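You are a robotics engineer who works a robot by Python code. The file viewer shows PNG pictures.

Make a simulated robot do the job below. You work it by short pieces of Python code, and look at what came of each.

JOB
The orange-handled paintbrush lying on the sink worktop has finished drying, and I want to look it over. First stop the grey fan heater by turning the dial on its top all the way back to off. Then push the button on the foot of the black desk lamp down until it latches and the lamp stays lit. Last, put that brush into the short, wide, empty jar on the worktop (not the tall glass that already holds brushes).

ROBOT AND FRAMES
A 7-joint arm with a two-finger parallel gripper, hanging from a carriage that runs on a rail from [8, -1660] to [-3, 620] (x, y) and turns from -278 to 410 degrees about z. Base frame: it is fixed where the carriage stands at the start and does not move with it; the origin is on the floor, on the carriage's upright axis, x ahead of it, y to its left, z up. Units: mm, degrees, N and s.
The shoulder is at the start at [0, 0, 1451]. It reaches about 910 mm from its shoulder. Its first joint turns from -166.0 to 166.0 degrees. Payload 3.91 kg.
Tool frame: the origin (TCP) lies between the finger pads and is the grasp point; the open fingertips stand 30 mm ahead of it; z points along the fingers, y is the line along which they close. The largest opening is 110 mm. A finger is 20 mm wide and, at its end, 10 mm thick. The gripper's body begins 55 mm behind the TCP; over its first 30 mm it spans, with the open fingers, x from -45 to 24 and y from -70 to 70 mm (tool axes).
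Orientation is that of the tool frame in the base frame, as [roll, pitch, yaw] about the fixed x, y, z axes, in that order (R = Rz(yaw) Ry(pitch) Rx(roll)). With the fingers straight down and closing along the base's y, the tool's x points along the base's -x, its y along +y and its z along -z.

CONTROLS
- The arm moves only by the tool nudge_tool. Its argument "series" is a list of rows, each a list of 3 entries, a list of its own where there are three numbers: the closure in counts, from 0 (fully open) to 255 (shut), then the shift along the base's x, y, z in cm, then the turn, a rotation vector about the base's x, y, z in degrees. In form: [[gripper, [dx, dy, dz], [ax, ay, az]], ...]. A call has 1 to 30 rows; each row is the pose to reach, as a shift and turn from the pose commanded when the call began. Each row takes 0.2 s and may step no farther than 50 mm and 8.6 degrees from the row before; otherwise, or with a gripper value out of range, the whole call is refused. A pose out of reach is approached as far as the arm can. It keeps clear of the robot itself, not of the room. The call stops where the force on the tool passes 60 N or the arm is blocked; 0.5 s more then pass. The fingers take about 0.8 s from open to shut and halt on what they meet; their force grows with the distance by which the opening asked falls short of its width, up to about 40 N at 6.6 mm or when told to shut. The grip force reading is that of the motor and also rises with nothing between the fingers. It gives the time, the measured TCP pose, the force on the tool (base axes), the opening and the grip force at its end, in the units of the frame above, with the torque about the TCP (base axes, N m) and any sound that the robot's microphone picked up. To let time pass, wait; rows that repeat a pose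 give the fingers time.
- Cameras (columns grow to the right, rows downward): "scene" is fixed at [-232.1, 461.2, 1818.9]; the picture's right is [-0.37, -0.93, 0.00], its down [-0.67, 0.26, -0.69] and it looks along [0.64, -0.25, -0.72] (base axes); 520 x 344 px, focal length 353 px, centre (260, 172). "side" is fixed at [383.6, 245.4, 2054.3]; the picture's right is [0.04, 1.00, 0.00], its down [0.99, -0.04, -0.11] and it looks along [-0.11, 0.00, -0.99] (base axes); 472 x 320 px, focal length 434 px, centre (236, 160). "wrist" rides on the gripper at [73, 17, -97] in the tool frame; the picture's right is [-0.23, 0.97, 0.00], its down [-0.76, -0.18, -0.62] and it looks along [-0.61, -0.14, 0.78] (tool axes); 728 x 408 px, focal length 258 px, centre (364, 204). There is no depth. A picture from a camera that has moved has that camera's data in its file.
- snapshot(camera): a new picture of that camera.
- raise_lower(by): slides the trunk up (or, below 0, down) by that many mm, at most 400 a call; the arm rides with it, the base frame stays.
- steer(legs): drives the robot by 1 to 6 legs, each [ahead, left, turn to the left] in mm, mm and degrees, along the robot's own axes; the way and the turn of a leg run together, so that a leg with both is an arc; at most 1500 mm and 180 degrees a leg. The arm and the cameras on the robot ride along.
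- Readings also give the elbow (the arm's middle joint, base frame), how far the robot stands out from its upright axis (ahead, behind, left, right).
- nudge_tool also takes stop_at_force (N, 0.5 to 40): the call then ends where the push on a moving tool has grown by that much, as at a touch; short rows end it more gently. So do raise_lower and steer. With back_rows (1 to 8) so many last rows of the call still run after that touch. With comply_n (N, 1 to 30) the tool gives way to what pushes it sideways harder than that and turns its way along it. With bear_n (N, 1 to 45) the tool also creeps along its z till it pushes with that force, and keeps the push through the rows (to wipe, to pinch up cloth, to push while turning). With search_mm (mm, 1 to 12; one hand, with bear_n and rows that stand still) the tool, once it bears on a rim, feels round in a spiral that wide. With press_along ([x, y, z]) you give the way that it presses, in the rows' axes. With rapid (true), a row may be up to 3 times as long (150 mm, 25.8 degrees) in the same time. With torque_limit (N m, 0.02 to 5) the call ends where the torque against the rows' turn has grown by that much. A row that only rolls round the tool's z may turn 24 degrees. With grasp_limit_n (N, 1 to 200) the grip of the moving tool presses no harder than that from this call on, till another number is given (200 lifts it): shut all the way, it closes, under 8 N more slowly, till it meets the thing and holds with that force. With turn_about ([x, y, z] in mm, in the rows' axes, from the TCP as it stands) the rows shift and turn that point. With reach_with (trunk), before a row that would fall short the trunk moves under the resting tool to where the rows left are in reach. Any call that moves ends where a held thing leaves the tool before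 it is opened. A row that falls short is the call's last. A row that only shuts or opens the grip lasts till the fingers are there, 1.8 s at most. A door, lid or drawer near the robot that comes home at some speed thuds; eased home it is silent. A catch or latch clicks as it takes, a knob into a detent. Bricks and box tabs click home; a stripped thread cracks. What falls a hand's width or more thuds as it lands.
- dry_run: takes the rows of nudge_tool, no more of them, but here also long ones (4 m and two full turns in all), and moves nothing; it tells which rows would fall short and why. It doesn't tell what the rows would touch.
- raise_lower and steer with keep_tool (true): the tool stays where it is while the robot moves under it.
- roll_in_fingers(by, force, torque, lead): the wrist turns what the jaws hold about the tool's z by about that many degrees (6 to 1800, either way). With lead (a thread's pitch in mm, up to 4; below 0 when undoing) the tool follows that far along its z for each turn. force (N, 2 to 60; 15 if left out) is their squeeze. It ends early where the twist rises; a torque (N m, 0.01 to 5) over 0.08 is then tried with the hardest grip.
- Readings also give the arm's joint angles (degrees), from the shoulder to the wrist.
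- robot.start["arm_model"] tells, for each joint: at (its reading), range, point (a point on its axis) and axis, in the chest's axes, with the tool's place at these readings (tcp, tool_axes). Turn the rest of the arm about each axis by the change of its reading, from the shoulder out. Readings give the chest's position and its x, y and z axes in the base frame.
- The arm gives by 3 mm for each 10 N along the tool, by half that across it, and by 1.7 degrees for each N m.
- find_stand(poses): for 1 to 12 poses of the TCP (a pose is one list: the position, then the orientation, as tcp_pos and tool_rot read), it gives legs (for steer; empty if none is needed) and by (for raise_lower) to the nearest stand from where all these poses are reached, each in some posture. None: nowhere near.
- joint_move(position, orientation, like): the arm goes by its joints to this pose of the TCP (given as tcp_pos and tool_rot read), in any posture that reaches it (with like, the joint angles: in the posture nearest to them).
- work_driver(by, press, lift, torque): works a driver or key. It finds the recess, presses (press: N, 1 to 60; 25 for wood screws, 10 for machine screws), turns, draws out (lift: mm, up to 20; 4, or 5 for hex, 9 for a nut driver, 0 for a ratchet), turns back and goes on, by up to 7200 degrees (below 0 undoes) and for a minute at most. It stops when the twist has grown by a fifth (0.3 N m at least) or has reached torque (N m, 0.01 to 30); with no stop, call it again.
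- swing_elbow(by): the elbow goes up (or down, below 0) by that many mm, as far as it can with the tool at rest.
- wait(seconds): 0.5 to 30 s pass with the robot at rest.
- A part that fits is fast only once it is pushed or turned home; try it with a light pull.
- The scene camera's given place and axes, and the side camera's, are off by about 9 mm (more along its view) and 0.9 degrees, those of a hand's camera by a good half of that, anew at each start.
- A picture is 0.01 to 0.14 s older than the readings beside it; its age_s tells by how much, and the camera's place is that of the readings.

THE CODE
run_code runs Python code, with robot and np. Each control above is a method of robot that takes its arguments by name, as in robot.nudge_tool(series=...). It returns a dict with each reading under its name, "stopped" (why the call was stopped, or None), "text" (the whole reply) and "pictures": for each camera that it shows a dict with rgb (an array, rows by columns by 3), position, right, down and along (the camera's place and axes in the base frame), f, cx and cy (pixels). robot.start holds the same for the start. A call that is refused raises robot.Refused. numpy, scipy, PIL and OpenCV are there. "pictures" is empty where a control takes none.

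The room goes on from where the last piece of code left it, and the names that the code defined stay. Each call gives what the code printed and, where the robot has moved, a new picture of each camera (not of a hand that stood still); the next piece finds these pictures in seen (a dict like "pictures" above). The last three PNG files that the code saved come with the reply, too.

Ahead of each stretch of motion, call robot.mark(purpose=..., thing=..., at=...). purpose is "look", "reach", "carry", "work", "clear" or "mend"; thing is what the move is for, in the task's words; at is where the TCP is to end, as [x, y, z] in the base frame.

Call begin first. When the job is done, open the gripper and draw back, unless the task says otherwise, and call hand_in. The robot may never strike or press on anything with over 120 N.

Request:
begin()

```text
The code runs in /workdir/runs/start0.
clock: 0.0
tcp_pos: [627.2, -94.5, 1360.7]
tool_rot: [-179.9, -0.1, 180.0]
force: [0.0, 0.4, 0.6]
ft_torque: [0.03, 0.0, 0.03]
width: 109.6
grasp_force: 0.0
joint angles: [38.5, 101.3, -89.3, 59.8, 99.5, -96.2, 22.0]
elbow: [296.8, -184.4, 1519.3]
trunk travel left (down, up): [-533.0, 47.0]
robot x, y, heading: [1.6, 1.2, 0.1]
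stands out: [677.0, 100.0, 116.0, 257.0]
chest position: [-0.4, 0.3, 1450.3]
chest axes: [[1.0, 0.0, 0.0], [0.0, 1.0, 0.0], [0.0, 0.0, 1.0]]
at 0 s; pictures: scene, wrist, side
```

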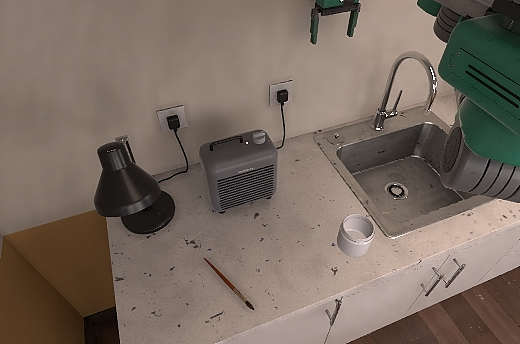

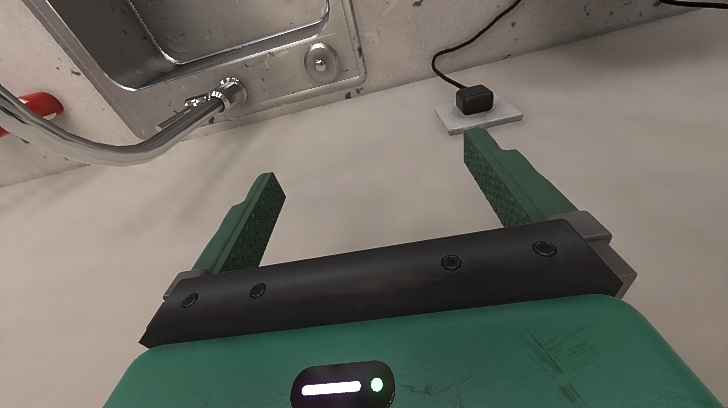

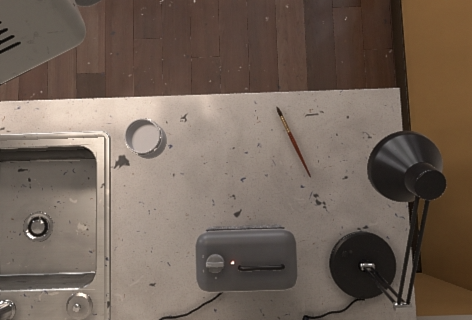

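```python
from PIL import Image
import json
S=robot.start
print(S.keys())
print(S['arm_model'])
P=S['pictures']
for k,v in P.items():
    print(k,{a:b for a,b in v.items() if a!='rgb'})
def crop(p,box,scale,name):
    im=Image.fromarray(p['rgb']).crop(box)
    im=im.resize((im.width*scale,im.height*scale),Image.BICUBIC); im.save(name)
crop(P['scene'],(80,100,300,260),5,'a.png')
crop(P['side'],(180,110,472,320),4,'b.png')
crop(P['scene'],(0,0,520,344),2,'c.png')
```

```text
dict_keys(['stopped', 'text', 'clock', 'tcp_pos', 'tool_rot', 'force', 'ft_torque', 'width', 'grasp_force', 'joint angles', 'elbow', 'trunk travel left (down, up)', 'robot x, y, heading', 'stands out', 'chest position', 'chest axes', 'pictures', 'arm_model'])
{'at': [38.47, 101.33, -89.31, 59.81, 99.5, -96.23, 21.98], 'range': [[-164.0, 164.0], [-66.0, 124.0], [-147.0, 147.0], [2.0, 147.0], [-164.0, 164.0], [-115.0, 115.0], [-172.0, 172.0]], 'point': [[0.0, 0.0, 102.8], [0.0, 0.0, 0.0], [81.9, -65.1, 21.0], [296.2, -187.5, 70.3], [411.1, -181.2, 88.5], [627.0, -94.2, 114.0], [627.1, -94.2, 44.0]], 'axis': [[0.0, 0.0, -1.0], [-0.6221, -0.7829, 0.0], [0.7677, -0.61, 0.1965], [-0.1613, 0.1128, 0.9804], [0.9221, 0.3712, 0.109], [0.3734, -0.9277, -0.0001], [0.0004, 0.0003, -1.0]], 'slides': [False, False, False, False, False, False, False], 'tcp': [627.1, -94.2, -91.0], 'tool_axes': [[-1.0, 0.0009, -0.0004], [0.0009, 1.0, 0.0003], [0.0004, 0.0003, -1.0]]}
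scene {'position': array([-232.1,  461.2, 1818.9]), 'right': array([-0.3675, -0.93  ,  0.    ]), 'down': array([-0.6703,  0.2649, -0.6932]), 'along': array([ 0.6447, -0.2548, -0.7207]), 'f': 352.7, 'cx': 260.0, 'cy': 172.0, 'age_s': 0.081}
wrist {'position': array([ 553.6,  -76.6, 1458. ]), 'right': array([2.281e-01, 9.736e-01, 6.000e-04]), 'down': array([ 0.7606, -0.1787,  0.6242]), 'along': array([ 0.6078, -0.1418, -0.7813]), 'f': 257.9, 'cx': 364.0, 'cy': 204.0, 'age_s': 0.041}
side {'position': array([ 383.6,  245.4, 2054.3]), 'right': array([0.0352, 0.9994, 0.    ]), 'down': array([ 0.9932, -0.035 , -0.1111]), 'along': array([-0.111 ,  0.0039, -0.9938]), 'f': 434.1, 'cx': 236.0, 'cy': 160.0, 'age_s': 0.09}
at 0 s; pictures: a.png, b.png, c.png
```

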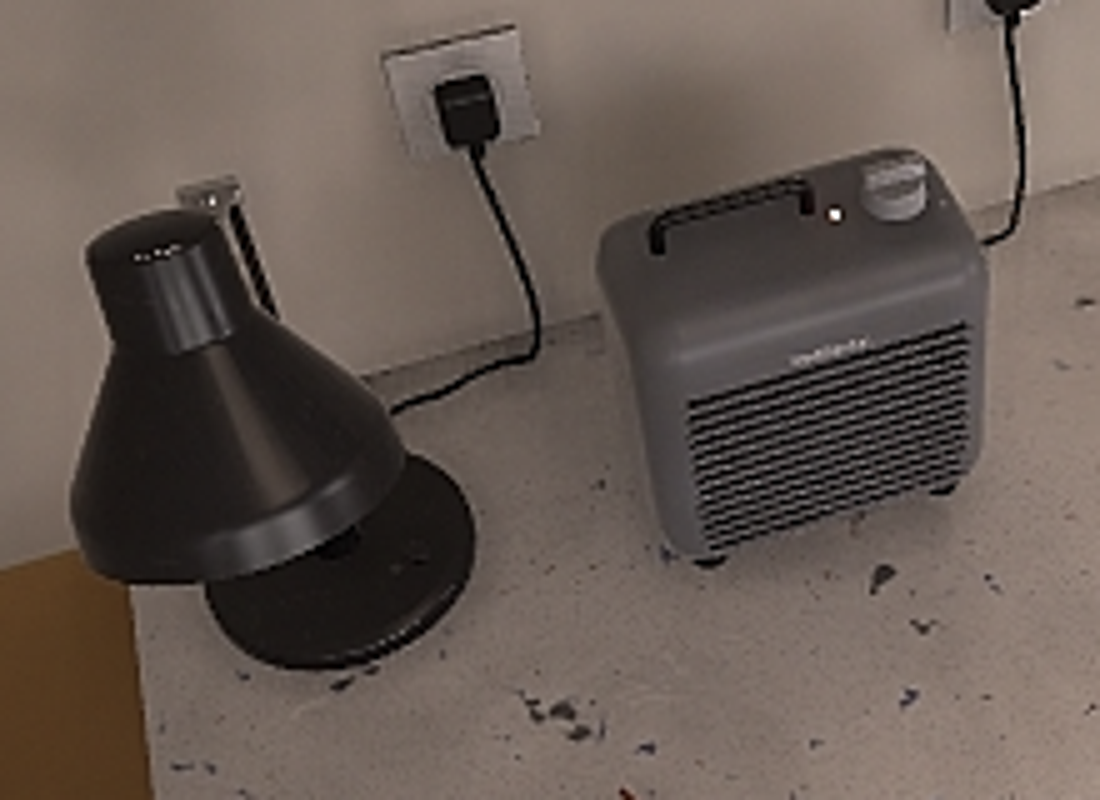

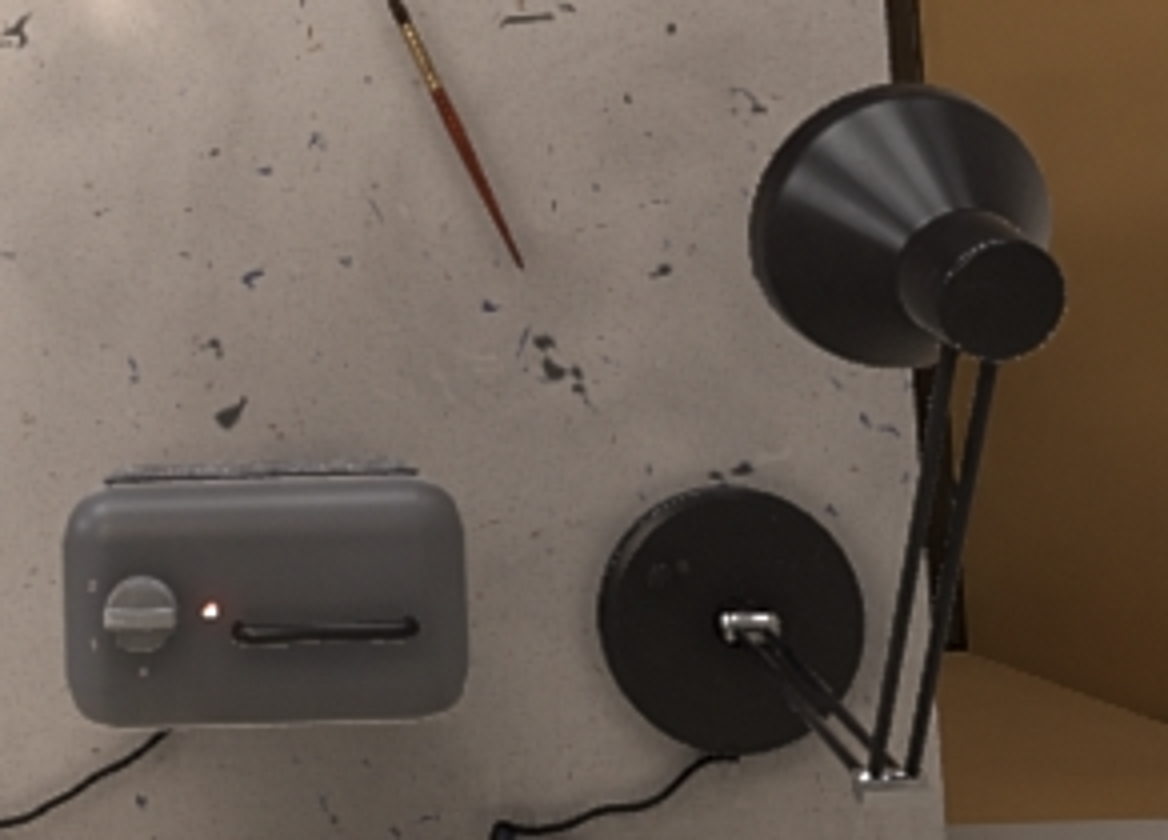

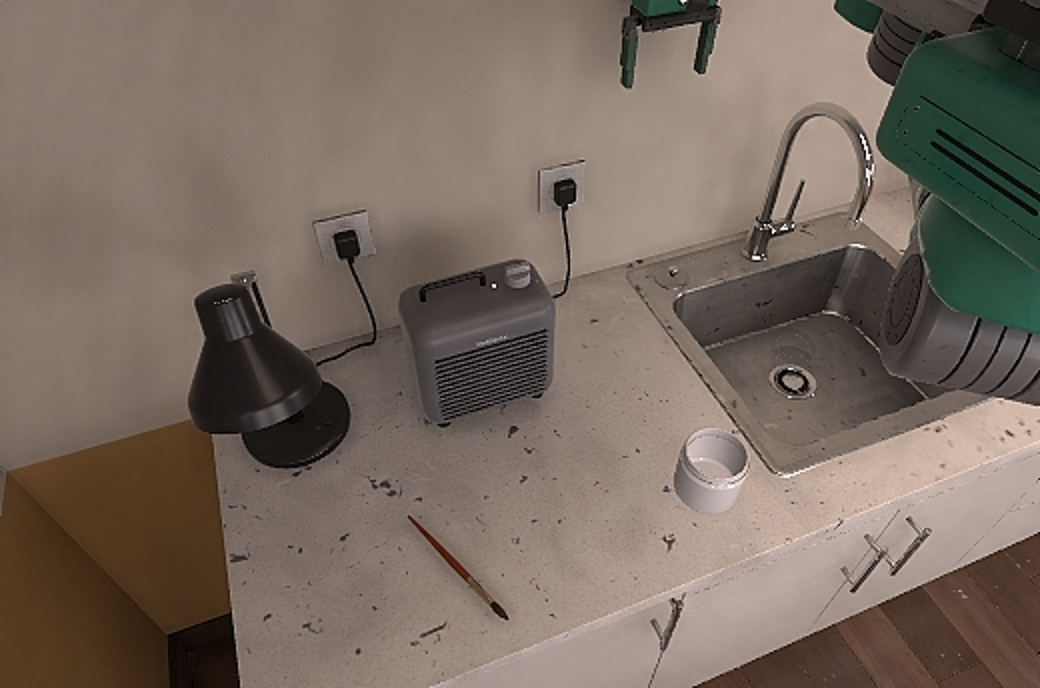

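```python
def snap(cam,n=6):
    acc=[]
    for i in range(n):
        r=robot.snapshot(camera=cam); p=r['pictures'][cam]; acc.append(p['rgb'].astype(float))
    p=dict(p); p['rgb']=np.clip(np.mean(acc,0),0,255).astype(np.uint8); p['f64']=np.mean(acc,0)
    return p
sc=snap('scene'); sd=snap('side'); wr0=snap('wrist')
from PIL import ImageDraw
def crop(p,box,scale,name,gamma=1.0,gain=1.0,grid=10,pts=None):
    a=p.get('f64',p['rgb'].astype(float))
    a=np.clip(255*(np.clip(a*gain,0,255)/255)**gamma,0,255).astype(np.uint8)
    im=Image.fromarray(a).crop(box)
    im=im.resize((im.width*scale,im.height*scale),Image.BICUBIC)
    d=ImageDraw.Draw(im)
    if grid:
        for x in range(-(-box[0]//grid)*grid,box[2],grid):
            X=(x-box[0])*scale; d.line([(X,0),(X,8)],fill=(255,255,0)); d.text((X+2,8),str(x),fill=(255,255,0))
        for y in range(-(-box[1]//grid)*grid,box[3],grid):
            Y=(y-box[1])*scale; d.line([(0,Y),(8,Y)],fill=(255,255,0)); d.text((10,Y-4),str(y),fill=(255,255,0))
    if pts is not None:
        for q in pts:
            X=(q[0]-box[0])*scale;Y=(q[1]-box[1])*scale
            d.ellipse([X-1.5,Y-1.5,X+1.5,Y+1.5],fill=(0,255,255))
    if name: im.save(name)
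    return im
def ray(p,u,v):
    d=p['along']+p['right']*(u-p['cx'])/p['f']+p['down']*(v-p['cy'])/p['f']
    return np.array(p['position'],float),d/np.linalg.norm(d)
def tri(*obs):
    A=np.zeros((3,3));b=np.zeros(3);R=[]
    for p,u,v in obs:
        o,d=ray(p,u,v);M=np.eye(3)-np.outer(d,d);A+=M;b+=M@o;R.append((o,M))
    x=np.linalg.solve(A,b)
    return x.round(1),[round(float(np.linalg.norm(M@(x-o))),1) for o,M in R]
def onz(p,u,v,z):
    o,d=ray(p,u,v);return o+d*(z-o[2])/d[2]
def proj(p,x):
    d=np.array(x)-p['position'];z=d@p['along']
    return np.stack([p['cx']+p['f']*(d@p['right'])/z,p['cy']+p['f']*(d@p['down'])/z],-1)
def pair(a,b,name):
    im=Image.new('RGB',(a.width+b.width,max(a.height,b.height)));im.paste(a,(0,0));im.paste(b,(a.width,0));im.save(name)
pair(crop(sc,(235,120,280,160),14,None),crop(sd,(195,245,240,285),14,None),'a.png')
pair(crop(sc,(118,185,180,240),10,None,gamma=0.6,gain=1.8),crop(sd,(328,228,398,300),9,None,gamma=0.6,gain=1.8),'b.png')
pair(crop(sc,(330,205,385,260),11,None),crop(sd,(118,112,173,167),11,None),'c.png')
print(tri((sc,247,143),(sd,232.5,262.7)))
print(tri((sc,204.3,258),(sd,310.3,177)))
print(tri((sc,254,309.5),(sd,277,107)))
print(tri((sc,256.6,215.5),(sd,237.5,213.5)))
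```

```text
(array([ 490. ,  225.7, 1150.4]), [9.3, 9.3])
(array([306.3, 428.7, 938. ]), [11.2, 11.2])
(array([118.7, 351.4, 937.7]), [11.6, 11.6])
(array([392.3, 238.1, 934.9]), [11.4, 11.4])
at 0 s; pictures: a.png, b.png, c.png
```

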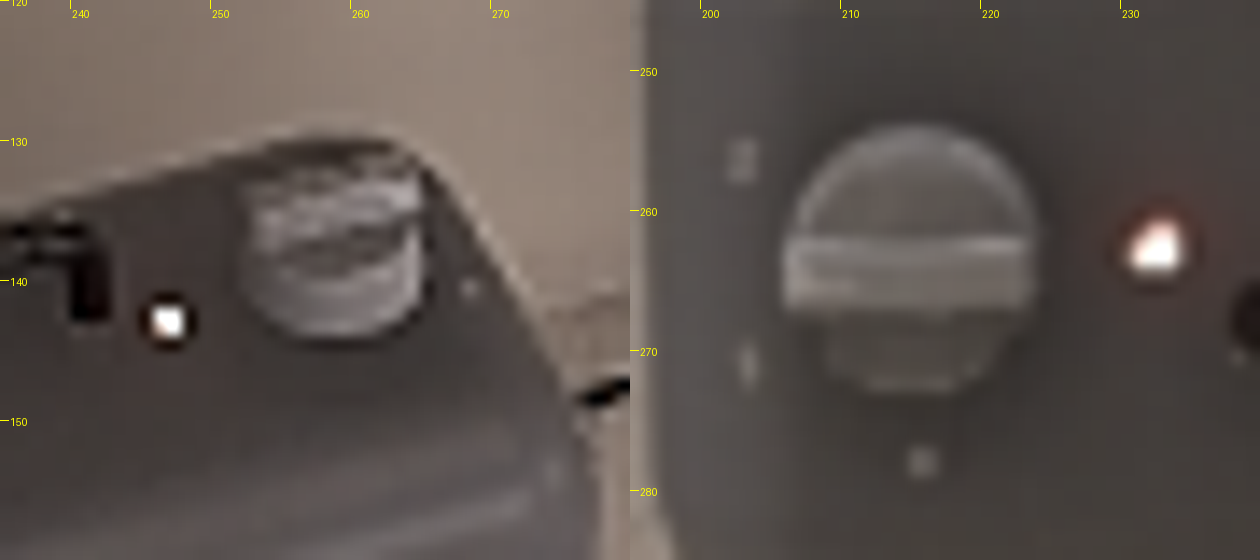

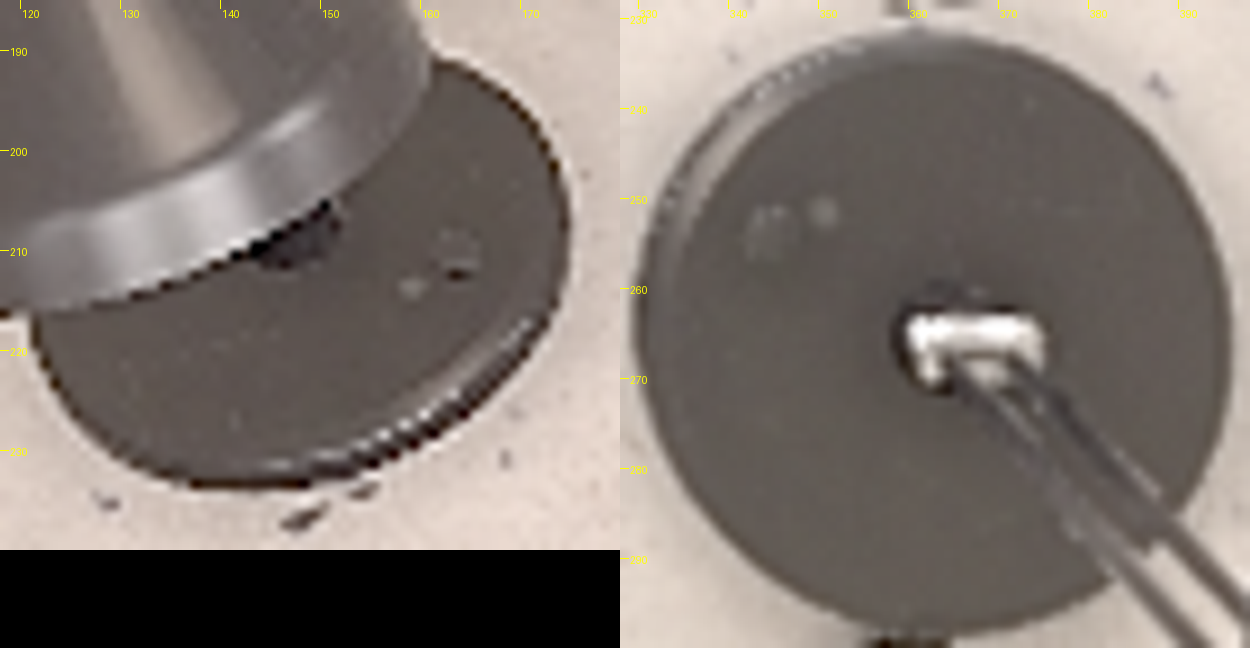

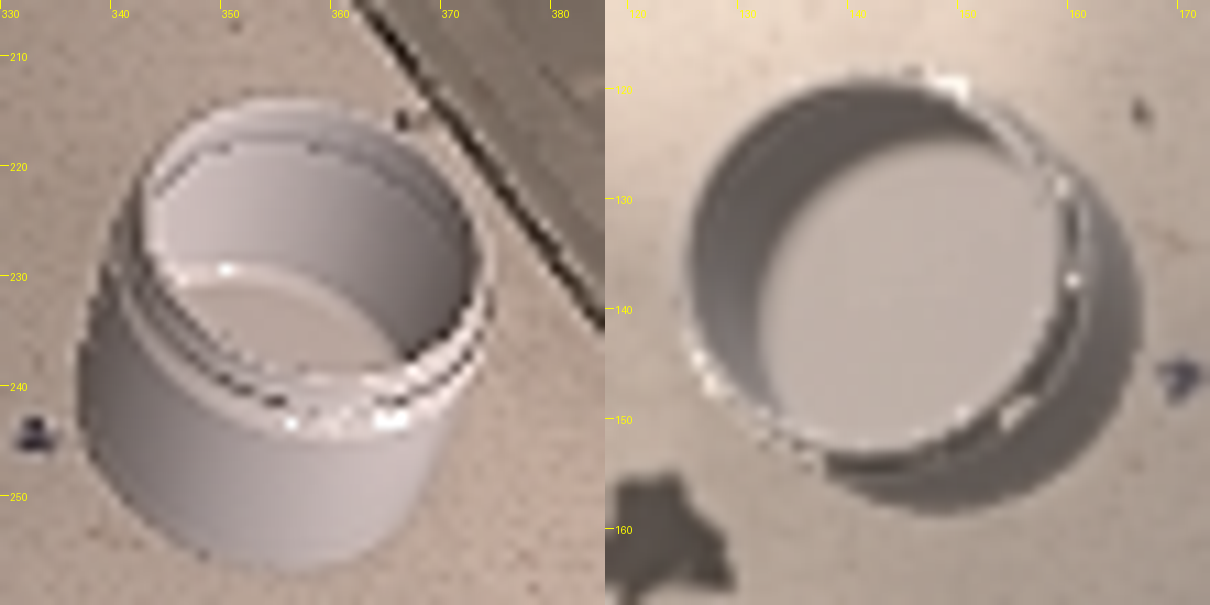

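```python
pair(crop(sc,(300,0,370,55),9,None,gamma=0.8),crop(sc,(280,110,400,180),6,None),'a.png')
crop(wr0,(180,0,540,220),3,'b.png',grid=20)
crop(sd,(0,80,472,320),3,'c.png',grid=20)
```

```text
at 0 s; pictures: a.png, b.png, c.png
```

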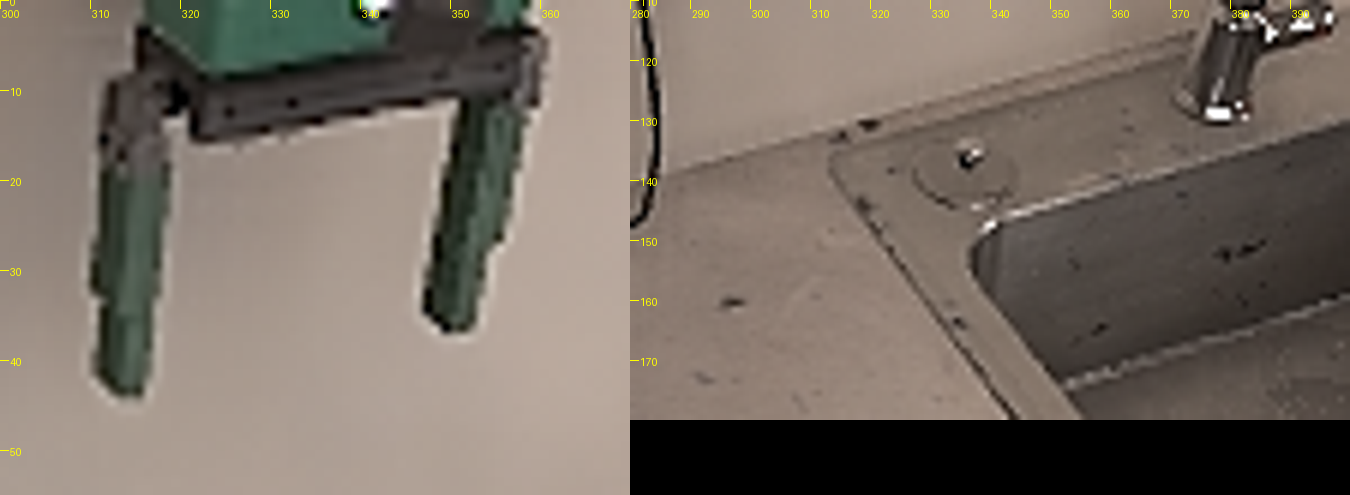

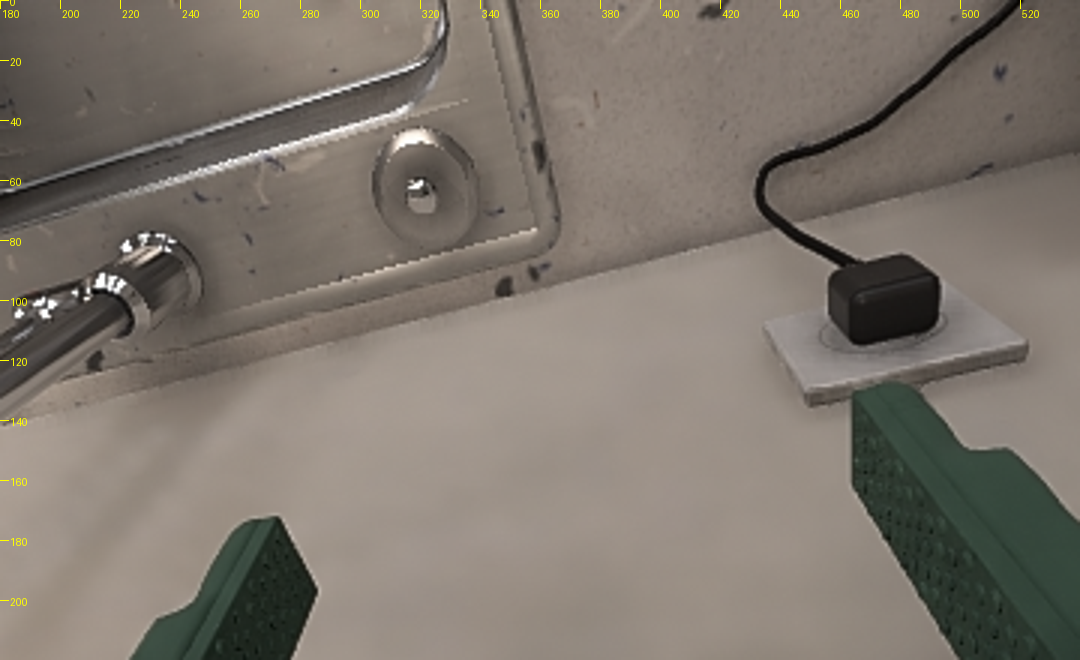

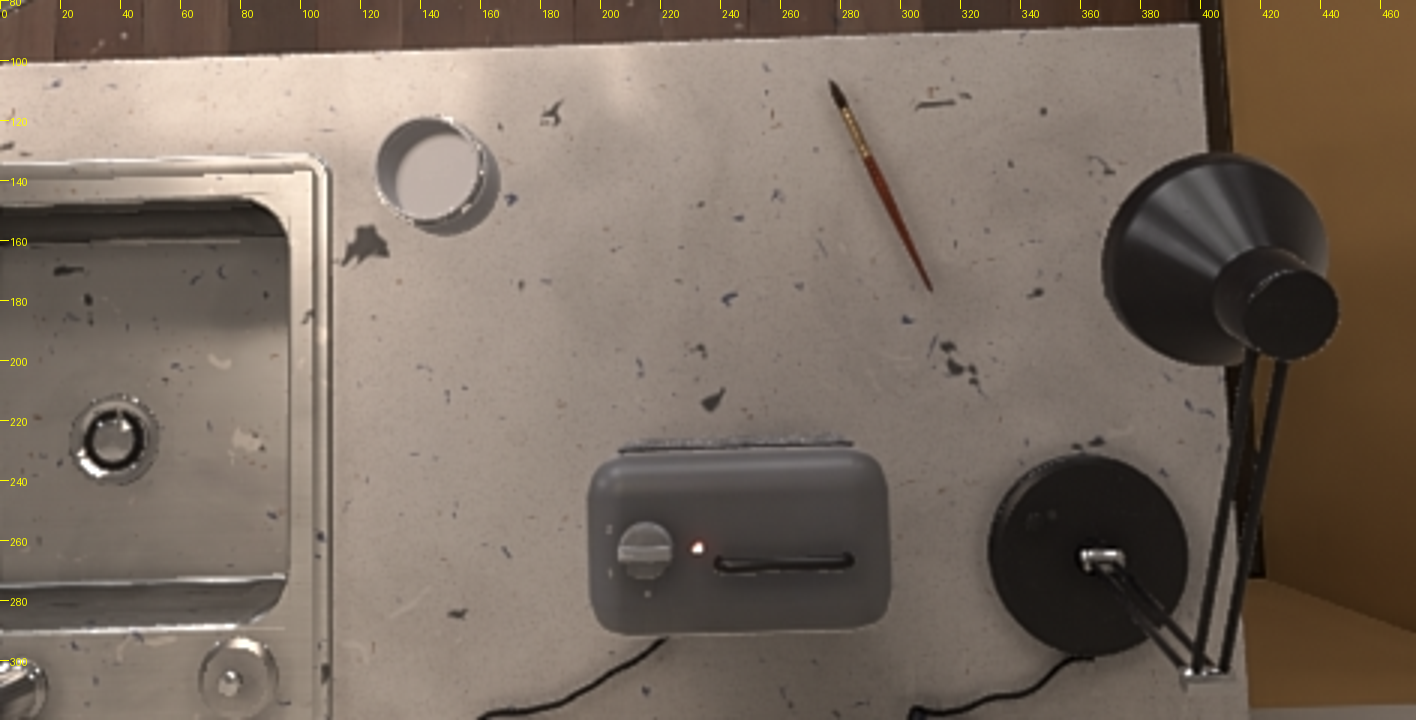

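```python
from scipy.optimize import least_squares
from scipy.spatial.transform import Rotation as Rot
def cen(p,u,v,r=4,sign=-1):
    g=p.get('f64',p['rgb'].astype(float)).mean(2)
    for it in range(3):
        x0,y0=int(round(u-r)),int(round(v-r));x0=max(x0,0);y0=max(y0,0)
        w=g[y0:y0+2*r,x0:x0+2*r]; bg=np.median(np.r_[w[0],w[-1],w[:,0],w[:,-1]])
        w=sign*(w-bg); w=np.clip(w-0.3*w.max(),0,None)
        yy,xx=np.mgrid[:w.shape[0],:w.shape[1]]
        u=x0+0.5+(w*xx).sum()/w.sum(); v=y0+0.5+(w*yy).sum()/w.sum()
    return round(u,2),round(v,2)
def Rof(r): return Rot.from_euler('xyz',r['tool_rot'],degrees=True).as_matrix()
wr0['R']=Rof(S); wr0['t']=np.array(S['tcp_pos']); wr0['cam']='wrist'; sc['cam']='scene'; sd['cam']='side'
def corr(p,X):
    q=dict(p); i={'scene':0,'side':6,'wrist':12}[p['cam']]
    dt=X[i:i+3]; rv=X[i+3:i+6]
    if p['cam']=='wrist': dt=p['R']@dt; rv=p['R']@rv
    Rm=Rot.from_rotvec(np.radians(rv)).as_matrix()
    q['position']=p['position']+dt
    for k in('right','down','along'): q[k]=Rm@p[k]
    return q
def C(p,u,v,r=4,sign=-1): return (p,*cen(p,u,v,r,sign))
plane=[ [C(sc,256.6,215.5,5),C(sd,237.5,213.5,6)],
 [C(sc,297,160.3),C(sd,152.5,284),C(wr0,416,4,5)],
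 [C(sc,333,244.5),C(sd,170.3,146.3)],
 [C(sc,334.5,270,6),C(sd,184,117.5,7)],
 [C(sc,179,325.5),C(sd,347.7,117)],
 [C(sc,261.6,239.4),C(sd,243,179.3)],
 [C(sc,209.3,249.5),C(sd,302.5,186.4)],
 [C(sc,172,268.5),C(sd,345,177.5)],
 [C(sc,148,237,3),C(sd,365.5,227,3)],
 [C(sc,264.6,225.3),C(sd,233.3,196.6)],
 [C(sc,319.8,130.7,3),C(wr0,348,95,5)],
 [C(sc,314.8,132.5,2),C(wr0,358.5,91,5)],
]
free=[ [C(sc,247,143,3,1),C(sd,232.5,262.7,4,1)],
 [(sc,269.3,84.8),(wr0,522,114.5)],[(sc,292.7,80.2),(wr0,448.5,130.5)]]
for o in plane+free: print([(a['cam'],u,v) for a,u,v in o])
def T(r,l): return np.array(r['tcp_pos'])+Rof(r)@np.array(l,float)
known=[(wr0,272.5,172,T(S,[10,-54.8,30]),1.5),(wr0,286,197,T(S,[-10,-54.8,30]),1.5),(wr0,464,131,T(S,[10,54.8,30]),1.5),(wr0,464,162,T(S,[-10,54.8,30]),1.5),
 (sc,313.3,42.5,T(S,[0,59.8,30]),0.8),(sc,349.8,35.3,T(S,[0,-59.8,30]),0.8)]
for p,u,v,x,s in known: print(p['cam'],u,v,proj(p,x).round(1))
extra=[]
def BA(verbose=True):
    x0=np.r_[np.zeros(18),935,np.concatenate([onz(*o[0],935)[:2] for o in plane]),np.concatenate([tri(*o)[0] for o in free])]
    def res(X,show=False):
        r=[X[0:3]/7,X[3:6]/0.6,X[6:9]/7,X[9:12]/0.6,X[12:15]/3.5,X[15:18]/0.35]
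        cache={}
        def cc(p):
            if id(p) not in cache: cache[id(p)]=corr(p,X)
            return cache[id(p)]
        k=19
        for o in plane:
            x=np.r_[X[k:k+2],X[18]];k+=2
            e=[(proj(cc(p),x)-[u,v])/(0.7 if p['cam']=='wrist' else 0.4) for p,u,v in o]; r+=e
            if show: print('plane',x.round(1),np.round(e,1).tolist())
        for o in free:
            x=X[k:k+3];k+=3
            e=[(proj(cc(p),x)-[u,v])/(1.0 if p['cam']=='wrist' else 0.5) for p,u,v in o]; r+=e
            if show: print('free',x.round(1),np.round(e,1).tolist())
        for p,u,v,x,s in known:
            e=(proj(cc(p),x)-[u,v])/s; r.append(e)
            if show: print('known',p['cam'],e.round(1))
        for f in extra: r.append(np.atleast_1d(f(X)))
        return np.concatenate(r)
    s=least_squares(res,x0,loss='soft_l1',f_scale=2)
    cov=np.linalg.inv(s.jac.T@s.jac)
    if verbose:
        res(s.x,True); print(s.x[:19].round(2)); print('sd',np.sqrt(np.diag(cov))[:23].round(1))
    return s.x
X=BA()
```

```text
[('scene', np.float64(256.36), np.float64(215.3)), ('side', np.float64(237.58), np.float64(213.87))]
[('scene', np.float64(297.23), np.float64(160.5)), ('side', np.float64(152.65), np.float64(284.73)), ('wrist', np.float64(418.11), np.float64(3.44))]
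[('scene', np.float64(333.23), np.float64(244.71)), ('side', np.float64(170.21), np.float64(146.14))]
[('scene', np.float64(334.55), np.float64(270.83)), ('side', np.float64(184.59), np.float64(118.03))]
[('scene', np.float64(179.07), np.float64(325.8)), ('side', np.float64(347.94), np.float64(117.15))]
[('scene', np.float64(261.81), np.float64(239.52)), ('side', np.float64(242.97), np.float64(179.38))]
[('scene', np.float64(209.58), np.float64(249.71)), ('side', np.float64(302.21), np.float64(186.87))]
[('scene', np.float64(172.02), np.float64(268.81)), ('side', np.float64(345.85), np.float64(177.66))]
[('scene', np.float64(148.38), np.float64(236.9)), ('side', np.float64(365.67), np.float64(227.52))]
[('scene', np.float64(264.34), np.float64(225.38)), ('side', np.float64(233.75), np.float64(196.54))]
[('scene', np.float64(319.86), np.float64(130.76)), ('wrist', np.float64(348.18), np.float64(96.09))]
[('scene', np.float64(315.16), np.float64(132.94)), ('wrist', np.float64(358.63), np.float64(90.81))]
[('scene', np.float64(247.07), np.float64(142.93)), ('side', np.float64(232.66), np.float64(262.75))]
[('scene', 269.3, 84.8), ('wrist', 522, 114.5)]
[('scene', 292.7, 80.2), ('wrist', 448.5, 130.5)]
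wrist 272.5 172 [265.9 172.6]
wrist 286 197 [280.7 199.4]
wrist 464 131 [461.6 130.7]
wrist 464 162 [461.5 163.9]
scene 313.3 42.5 [309.7  46. ]
scene 349.8 35.3 [345.2  39. ]
plane [404.4 235.3 904.5] [[0.1, -0.1], [0.1, -0.1]]
plane [580.2   9.  904.5] [[-0.7, 0.2], [-0.4, 0.1], [-0.2, -0.2]]
plane [219.   60.7 904.5] [[0.6, -0.1], [0.5, 0.1]]
plane [143.4 100.  904.5] [[-0.1, 0.0], [-0.1, -0.0]]
plane [155.1 539.8 904.5] [[-0.1, -0.1], [-0.1, -0.2]]
plane [314.  252.3 904.5] [[0.0, 0.0], [-0.0, 0.0]]
plane [338.6 408.4 904.5] [[-0.0, -0.2], [0.0, -0.1]]
plane [318.  524.7 904.5] [[-0.3, 0.1], [-0.3, 0.1]]
plane [450.  569.5 904.5] [[0.3, -0.1], [0.3, -0.0]]
plane [358.7 226.3 904.5] [[-0.1, 0.1], [-0.1, 0.1]]
plane [ 699.  -147.7  904.5] [[-0.3, 0.0], [-0.3, -0.0]]
plane [ 693.9 -124.2  904.5] [[-0.3, 0.1], [-0.3, -0.0]]
free [ 501.9  223.1 1128.4] [[0.0, -0.0], [0.0, 0.0]]
free [ 694.4   72.3 1170.5] [[1.2, 1.1], [0.7, 0.8]]
free [ 693.5   -9.9 1170.6] [[0.2, 0.1], [0.1, 0.1]]
known wrist [-0.1 -0.5]
known wrist [0.3 0.4]
known wrist [-0.1 -0.6]
known wrist [-0.3  0.3]
known scene [ 0.2 -0.7]
known scene [-0.6 -0.9]
[ 3.3000e+00 -8.3000e-01 -7.9000e-01  7.2000e-01  3.4000e-01  2.8000e-01
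  6.9000e-01 -3.3100e+00  2.0600e+00 -5.3000e-01 -3.0000e-01  2.7000e-01
  1.6500e+00 -1.7400e+00 -3.3700e+00  9.0000e-02 -1.0000e-02  1.3000e-01
  9.0454e+02]
sd [5.6 5.2 4.5 0.2 0.2 0.3 5.9 5.2 4.3 0.3 0.3 0.3 1.  1.  1.1 0.3 0.3 0.3
 4.5 3.  2.8 2.6 2.1]
at 0 s; pictures: none, as the robot has not moved
```

```python
np.set_printoptions(suppress=True,precision=1,linewidth=160)
A=corr(sc,X);B=corr(sd,X)
print('bar top',tri((A,259,134.3),(B,214.8,264.7)))
print('mark II',tri((A,268.6,140.6),(B,203,256.5)))
for n,u,v in[('0',215.8,278),('I',203.4,271),('II',203,256.5)]: print(n,onz(B,u,v,1126))
print('handle',tri((A,240.5,137.3),(B,239.5,268.3)),tri((A,211,145),(B,283,267)))
print('button',tri((A,163.6,209.8),(B,344.8,253.8)),'sym',tri((A,159.2,213.7),(B,350.6,251.5)))
print('lamp elbow',tri((A,122,138.5),(B,402.5,305.5)))
print('lamp cap',tri((A,110.5,147),(B,430.5,185)))
print('foot centre',onz(B,362.8,265.5,925),onz(B,329.5,265.5,920),onz(B,395.7,265.5,922))
print('post',[onz(B,367.5,265.8,z) for z in(950,970,990)])
print('shade',tri((A,127.5,193),(B,405,166)))
print('jar rim',tri((A,358.3,226.8),(B,142.6,136)))
print('brush',tri((A,204.3,258),(B,310.3,177)),tri((A,254,309.5),(B,277,107)))
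print('heater',[onz(B,u,v,1115) for u,v in[(196,231),(296,229),(297,290),(197,292)]])
crop(sc,(85,125,185,240),8,'a.png',gamma=0.7,gain=1.4)
pair(crop(sc,(195,250,265,320),9,None),crop(sd,(265,100,325,185),9,None),'b.png')
```

```text
bar top (array([ 501.9,  186.2, 1149.6]), [0.6, 0.6])
mark II (array([ 487.2,  161.2, 1129.2]), [0.1, 0.1])
0 [ 532.6  186.8 1126. ]
I [ 517.4  161.1 1126. ]
II [ 487.5  160.9 1126. ]
handle (array([ 511.4,  238. , 1147.3]), [1.0, 1.0]) (array([ 511.2,  326.7, 1147.7]), [0.4, 0.4])
button (array([513.1, 505.2, 931.6]), [0.6, 0.6]) sym (array([508.4, 521.6, 925.1]), [0.4, 0.4])
lamp elbow (array([ 586.1,  552.3, 1184.8]), [0.6, 0.6])
lamp cap (array([ 359.7,  553.1, 1347.1]), [0.2, 0.2])
foot centre [544.3 550.2 925. ] [542.5 466.5 920. ] [547.2 634.8 922. ]
post [array([541.9, 555.1, 950. ]), array([539. , 549.4, 970. ]), array([536.2, 543.7, 990. ])]
shade (array([ 319.6,  551.7, 1249.4]), [0.4, 0.4])
jar rim (array([203. ,   4.5, 988.6]), [0.4, 0.4])
brush (array([313.7, 430.1, 910.9]), [0.2, 0.2]) (array([122.4, 349.7, 909.6]), [0.3, 0.3])
heater [array([ 434.5,  146.1, 1115. ]), array([ 436.7,  360.5, 1115. ]), array([ 564. ,  356.9, 1115. ]), array([ 562.1,  145.6, 1115. ])]
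at 0 s; pictures: a.png, b.png
```

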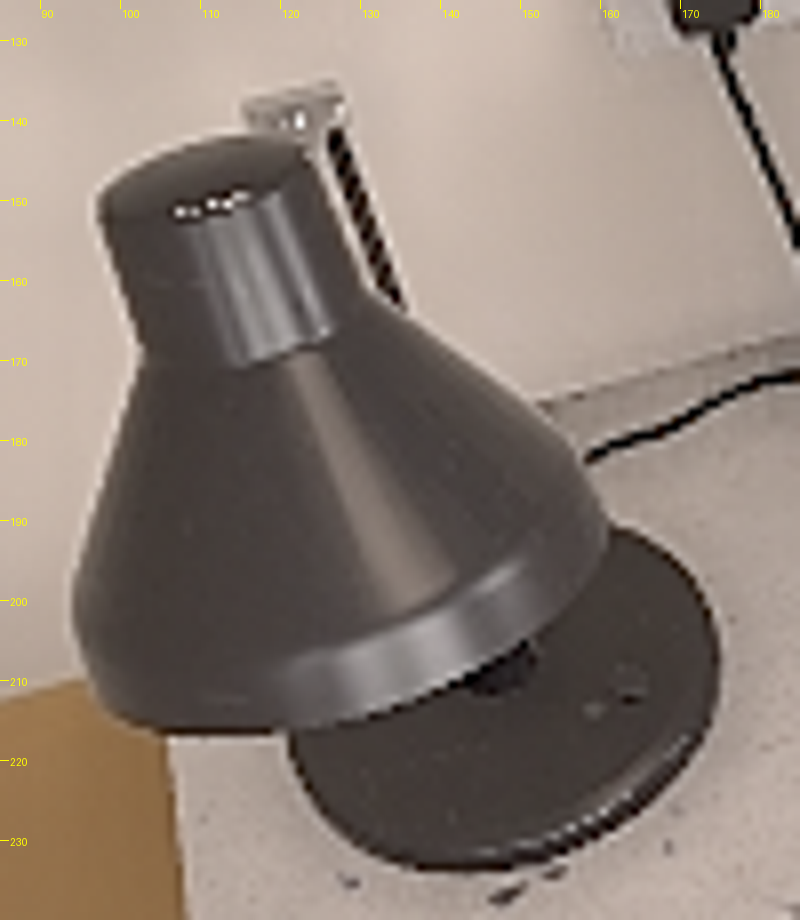

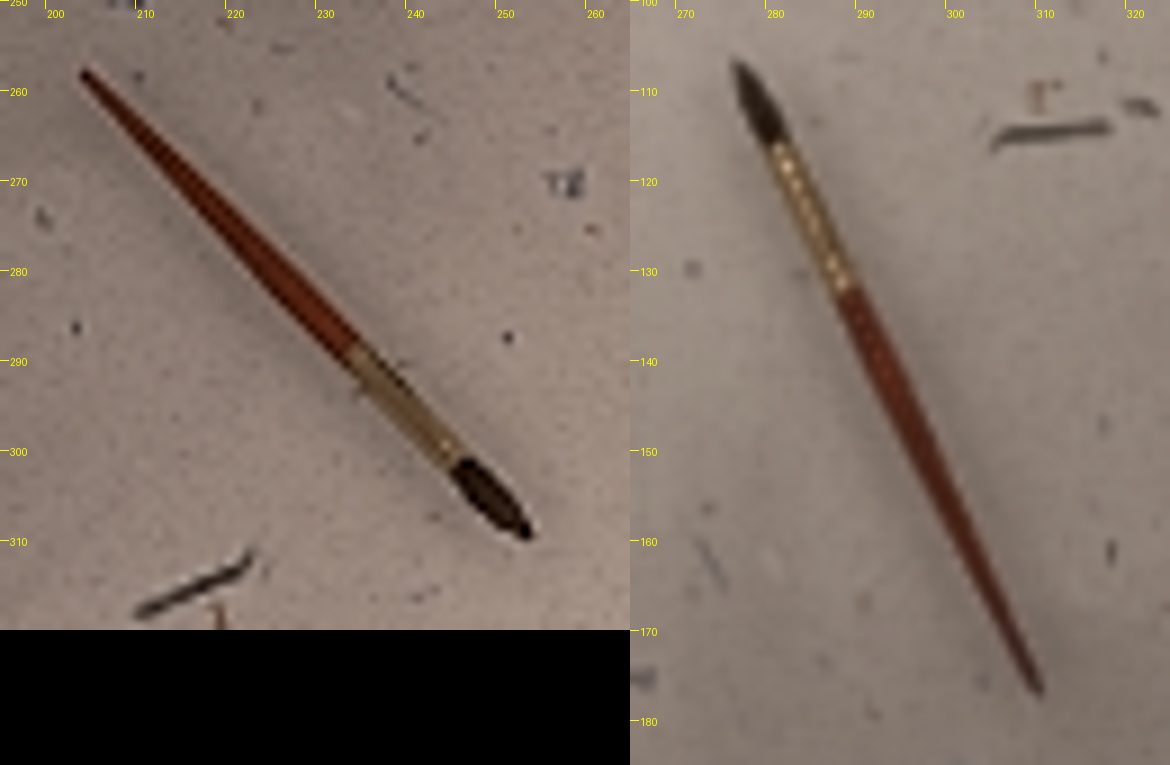

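```python
from scipy.spatial.transform import Slerp
from scipy.interpolate import PchipInterpolator, CubicSpline
def Rdown(psi,tilt=0,lean_az=0):
    # tool x at azimuth psi, fingers down; then the wrist leans by tilt toward azimuth lean_az
    a=np.radians(psi);x=np.array([np.cos(a),np.sin(a),0]);z=np.array([0,0,-1.]);R=np.c_[x,np.cross(z,x),z]
    b=np.radians(lean_az);ax=np.array([-np.sin(b),np.cos(b),0])
    return Rot.from_rotvec(ax*np.radians(tilt)).as_matrix()@R
def cnt(w): return int(round(np.clip(255*(1-w/110),0,255)))
cur={'p':np.array(S['tcp_pos']),'R':Rof(S),'g':0,'r':S}
def plan(wps,step=35,astep=7,start=None,ease=True):
    # wps: list of (pos,R,counts); smooth path through them
    st=start or (cur['p'],cur['R'],cur['g'])
    W=[st]+list(wps)
    Pp=np.array([w[0] for w in W],float);G=np.array([w[2] for w in W],float)
    RV=np.array([Rot.from_matrix(w[1]@st[1].T).as_rotvec(degrees=True) for w in W])
    d=[max(np.linalg.norm(Pp[i+1]-Pp[i])/step,np.degrees(Rot.from_matrix(W[i+1][1]@W[i][1].T).magnitude())/astep,0.3) for i in range(len(W)-1)]
    s=np.r_[0,np.cumsum(d)];L=s[-1]
    n=int(np.ceil(L))+(2 if ease else 0)
    w=np.ones(n)
    if ease and n>=4: w[0]=w[-1]=0.35;w[1]=w[-2]=0.75
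    elif ease and n==3: w[0]=w[-1]=0.6
    u=np.cumsum(w)/w.sum()*L
    p=PchipInterpolator(s,Pp)(u);rv=PchipInterpolator(s,RV)(u);g=np.interp(u,s,G)
    return [[int(round(g[i])),((p[i]-st[0])/10).round(3).tolist(),rv[i].round(3).tolist()] for i in range(n)]
def show(r):
    print(r['text'])
def run(rows,**k):
    r=robot.nudge_tool(series=rows,**k)
    cur.update(p=np.array(r['tcp_pos']),R=Rof(r),g=rows[-1][0],r=r)
    show(r);return r
def wsnap(n=3):
    p=snap('wrist',n);p['cam']='wrist';p['R']=cur['R'].copy();p['t']=cur['p'].copy();return p
def fsnap(c,n=4):
    p=snap(c,n);p['cam']=c;return p
def rowto(p,R,g=0): return [g,((np.array(p)-cur['p'])/10).tolist(),Rot.from_matrix(R@cur['R'].T).as_rotvec(degrees=True).tolist()]
btn=np.array([513,505,932.])
Rb=Rdown(225,18,225)
rows=[rowto([502,186,1230],Rdown(180)),rowto([502,186,1162],Rdown(180)),rowto([502,186,1162],Rdown(270)),rowto([502,186,1230],Rdown(270)),
 rowto(btn-Rb[:,2]*290,Rb),rowto(btn-Rb[:,2]*25,Rb),rowto([400,420,1020],Rdown(210)),rowto([190,378,936],Rdown(203)),rowto([190,100,1130],Rdown(203,50,23)),rowto([170,-10,1030],Rdown(203,50,23))]
print(robot.dry_run(series=rows)['text'])
```

```text
would fall short: row 6 (row 6: the arm is stretched; short by 14.0 mm and 0.0 degrees; another posture of the arm reaches the last pose; with reach_with the robot looks for a place from which the rows are in reach)
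at 0 s; pictures: scene, wrist, side
```

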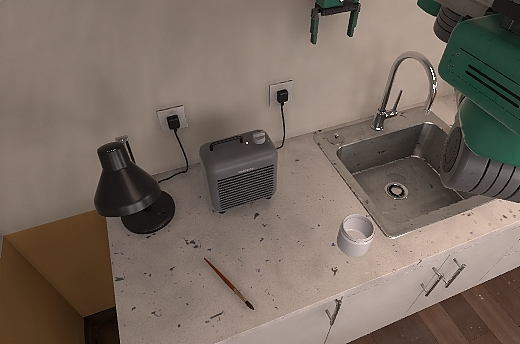

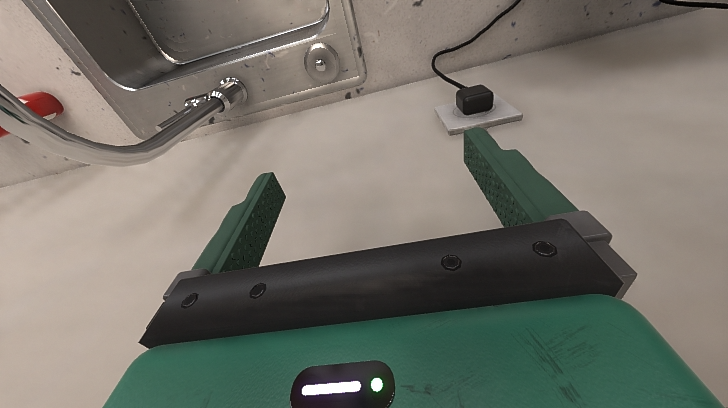

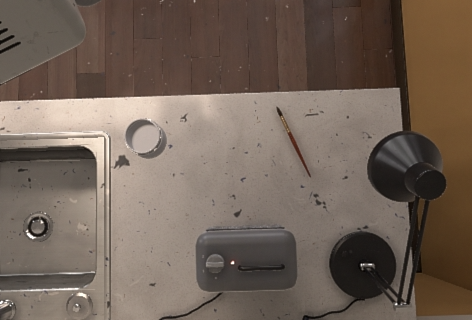

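```python
robot.mark(purpose='reach',thing='dial of the grey fan heater',at=[502,186,1163])
r=robot.steer(legs=[[0,120,0]]);show(r)
cur.update(p=np.array(r['tcp_pos']),R=Rof(r),r=r)
rows=plan([([515,172,1275],Rdown(180),cnt(62)),([502,186,1215],Rdown(180),cnt(56))])
r=run(rows)
w1=wsnap();sc1=fsnap('scene');sd1=fsnap('side');r1=r
crop(w1,(240,40,520,240),4,'a.png',grid=20)
```

```text
clock: 1.4
tcp_pos: [626.1, 25.1, 1358.6]
tool_rot: [-179.9, -0.1, 180.0]
force: [0.3, 0.2, -0.4]
ft_torque: [-0.01, -0.03, 0.01]
width: 109.6
grasp_force: 0.0
joint angles: [38.5, 101.3, -89.3, 59.8, 99.5, -96.2, 22.0]
elbow: [295.3, -67.9, 1520.4]
trunk travel left (down, up): [-533.0, 47.0]
robot x, y, heading: [2.0, 119.3, 0.1]
stands out: [677.0, 100.0, 116.0, 257.0]
chest position: [-0.1, 117.6, 1449.3]
chest axes: [[1.0, 0.0001, 0.0], [-0.0001, 1.0, 0.0], [0.0, 0.0, 1.0]]
clock: 3.8
tcp_pos: [501.5, 185.8, 1215.6]
tool_rot: [179.8, 0.1, 179.7]
force: [0.3, -1.1, 0.4]
ft_torque: [-0.03, -0.02, 0.0]
width: 56.2
grasp_force: 0.0
joint angles: [41.3, 92.6, -96.8, 100.2, 91.4, -82.7, 58.8]
elbow: [292.2, -85.1, 1460.5]
joints allow a turn about the tool's z of: [110.0, -230.0]
trunk travel left (down, up): [-533.0, 47.0]
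robot x, y, heading: [2.0, 119.8, 0.1]
stands out: [555.0, 100.0, 122.0, 281.0]
chest position: [-0.1, 118.1, 1449.6]
chest axes: [[1.0, 0.0001, 0.0], [-0.0001, 1.0, 0.0], [0.0, 0.0, 1.0]]
at 4 s; pictures: scene, wrist, side, a.png
```

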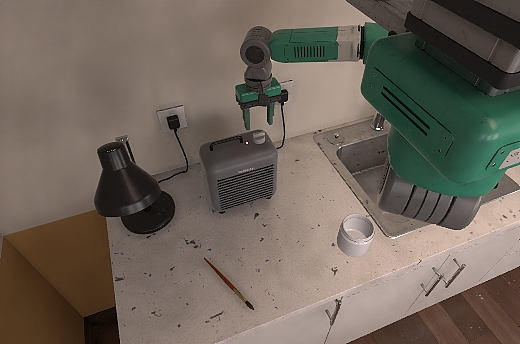

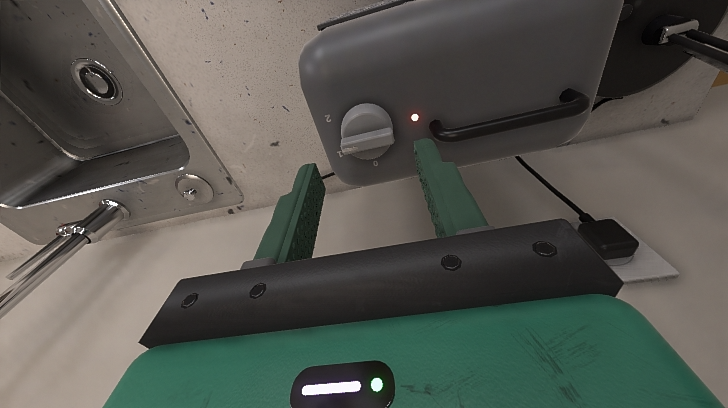

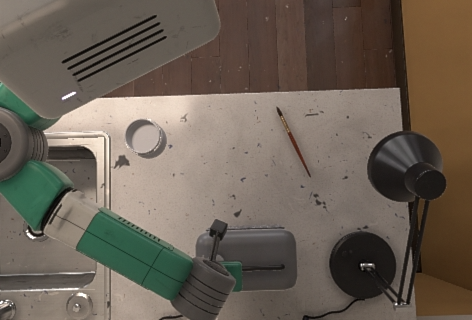

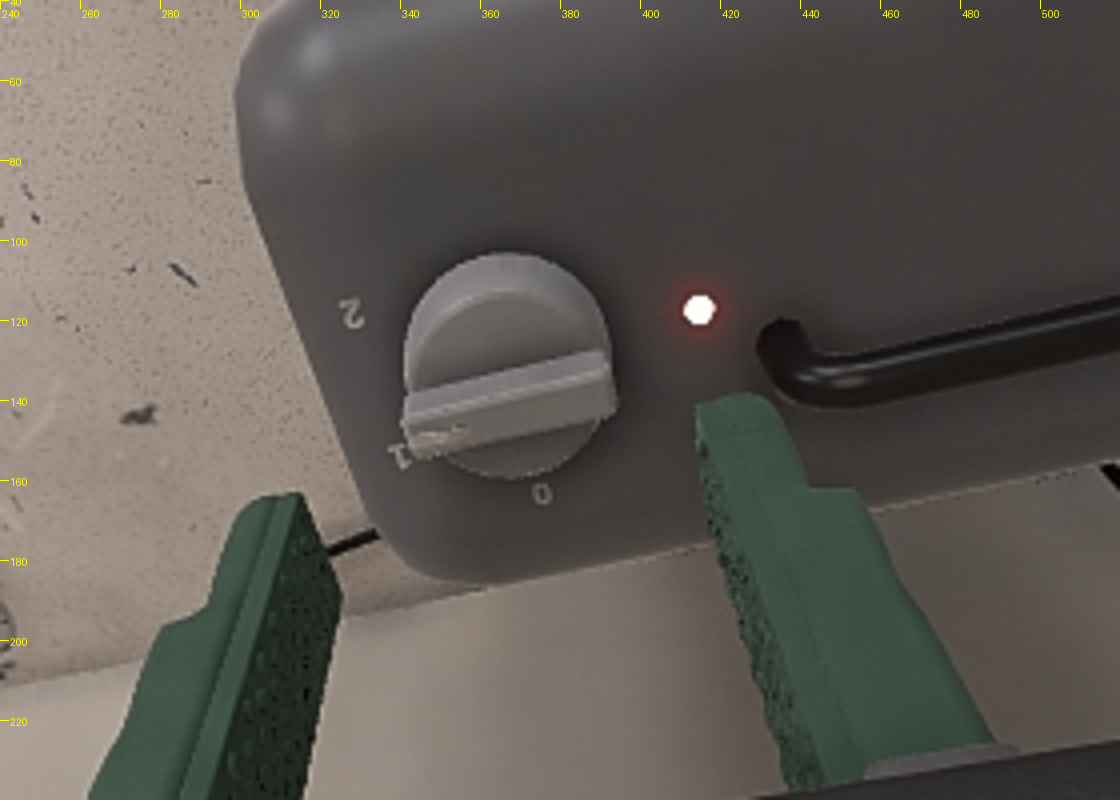

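```python
free[0].append(C(w1,414.7,117.3,8,1))
free.append([C(sc,268.6,140.6,2,1),C(sd,203,256.5,3,1),C(w1,328,118.5,7,1)])
free.append([C(sd,215.8,278,3,1),C(w1,375.3,163.5,5,1)])
plane[1].append(C(w1,274.5,143.7,7))
plane.append([C(sd,168.7,264,4),C(w1,285.5,108.5,6)])
W=corr(w1,X)
for x in([699,-147.7,904.5],[693.9,-124.2,904.5]):
    u,v=proj(W,x);print(u,v,cen(w1,u,v,4))
plane[10].append(C(w1,231,211,4))
known+= [(w1,315,163,T(r1,[10,-28.1,30]),1.5),(w1,325.5,189,T(r1,[-10,-28.1,30]),1.5),(w1,414,141.5,T(r1,[10,28.1,30]),1.5)]
X=BA()
A=corr(sc,X);B=corr(sd,X);W=corr(w1,X)
print('bar',tri((A,259,134.3),(B,214.8,264.7),(W,367.8,144.2)))
for z in(1146,1150):
    print([onz(W,u,v,z) for u,v in[(341.5,145.5),(343.5,155),(391.8,132.5),(394,143)]])
pts=[proj(A,T(r1,[sx*10,sy*y,30])) for sx in(-1,1) for sy in(-1,1) for y in(28.1,38.1)]
crop(sc1,(225,20,305,150),7,'a.png',pts=pts)
```

```text
231.66898767373712 210.19655636318808 (np.float64(230.79), np.float64(211.7))
240.54970120956057 206.34254953565264 (np.float64(239.72), np.float64(207.89))
plane [404.  234.2 908.4] [[0.1, -0.2], [0.1, -0.1]]
plane [579.4   9.1 908.4] [[-0.8, -0.1], [-0.3, 0.2], [-0.2, -0.2], [-0.0, -0.2]]
plane [219.7  60.4 908.4] [[0.6, -0.2], [0.6, 0.1]]
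plane [144.5  99.4 908.4] [[-0.1, -0.0], [-0.0, -0.0]]
plane [155.8 536.8 908.4] [[-0.1, -0.1], [-0.1, -0.1]]
plane [314.1 251.  908.4] [[0.0, -0.0], [0.0, 0.0]]
plane [338.4 406.3 908.4] [[-0.1, -0.2], [-0.0, -0.1]]
plane [317.8 521.9 908.4] [[-0.3, 0.1], [-0.3, 0.1]]
plane [449.1 566.7 908.4] [[0.2, -0.1], [0.2, -0.0]]
plane [358.6 225.2 908.4] [[-0.1, 0.1], [-0.1, 0.0]]
plane [ 697.1 -146.6  908.4] [[-0.3, 0.1], [-0.3, 0.2], [0.0, -0.3]]
plane [ 692.  -123.1  908.4] [[-0.3, 0.2], [-0.2, 0.0]]
plane [528.2  51.9 908.4] [[-0.0, 0.2], [-0.0, -0.2]]
free [ 500.6  222.3 1131. ] [[-0.0, 0.2], [0.0, -0.2], [-0.0, 0.2]]
free [ 693.8   71.7 1171.8] [[1.3, 1.2], [0.7, 0.8]]
free [ 692.6  -10.1 1172.2] [[0.3, 0.2], [0.2, 0.1]]
free [ 486.3  160.9 1132.1] [[0.1, -0.1], [-0.0, 0.1], [0.0, -0.1]]
free [ 531.4  186.3 1129.2] [[-0.1, -0.0], [0.1, -0.0]]
known wrist [-0.6 -0.3]
known wrist [-0.1  0.7]
known wrist [-0.3 -0.9]
known wrist [-0.3  0.2]
known scene [ 0.  -0.5]
known scene [-0.6 -0.6]
known wrist [ 0.6 -0.5]
known wrist [0.9 0.5]
known wrist [-0.4  0.1]
[  6.1  -3.2  -2.3   0.7   0.3   0.3  -0.8  -3.5   0.3  -0.6  -0.4   0.3   1.   -1.6  -3.1   0.    0.1   0.2 908.4]
sd [3.9 4.1 4.1 0.2 0.2 0.2 4.9 3.9 3.7 0.2 0.3 0.3 0.8 0.7 1.  0.2 0.2 0.2 1.9 1.7 1.6 1.7 1.5]
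bar (array([ 501.5,  185.8, 1152.4]), [1.3, 0.6, 1.4])
[array([ 502.4,  167.2, 1146. ]), array([ 510.1,  166.4, 1146. ]), array([ 501.2,  203.9, 1146. ]), array([ 509.3,  204.1, 1146. ])]
[array([ 500.7,  168. , 1150. ]), array([ 508.1,  167.3, 1150. ]), array([ 499.5,  203.9, 1150. ]), array([ 507.4,  204.1, 1150. ])]
at 4 s; pictures: a.png
```

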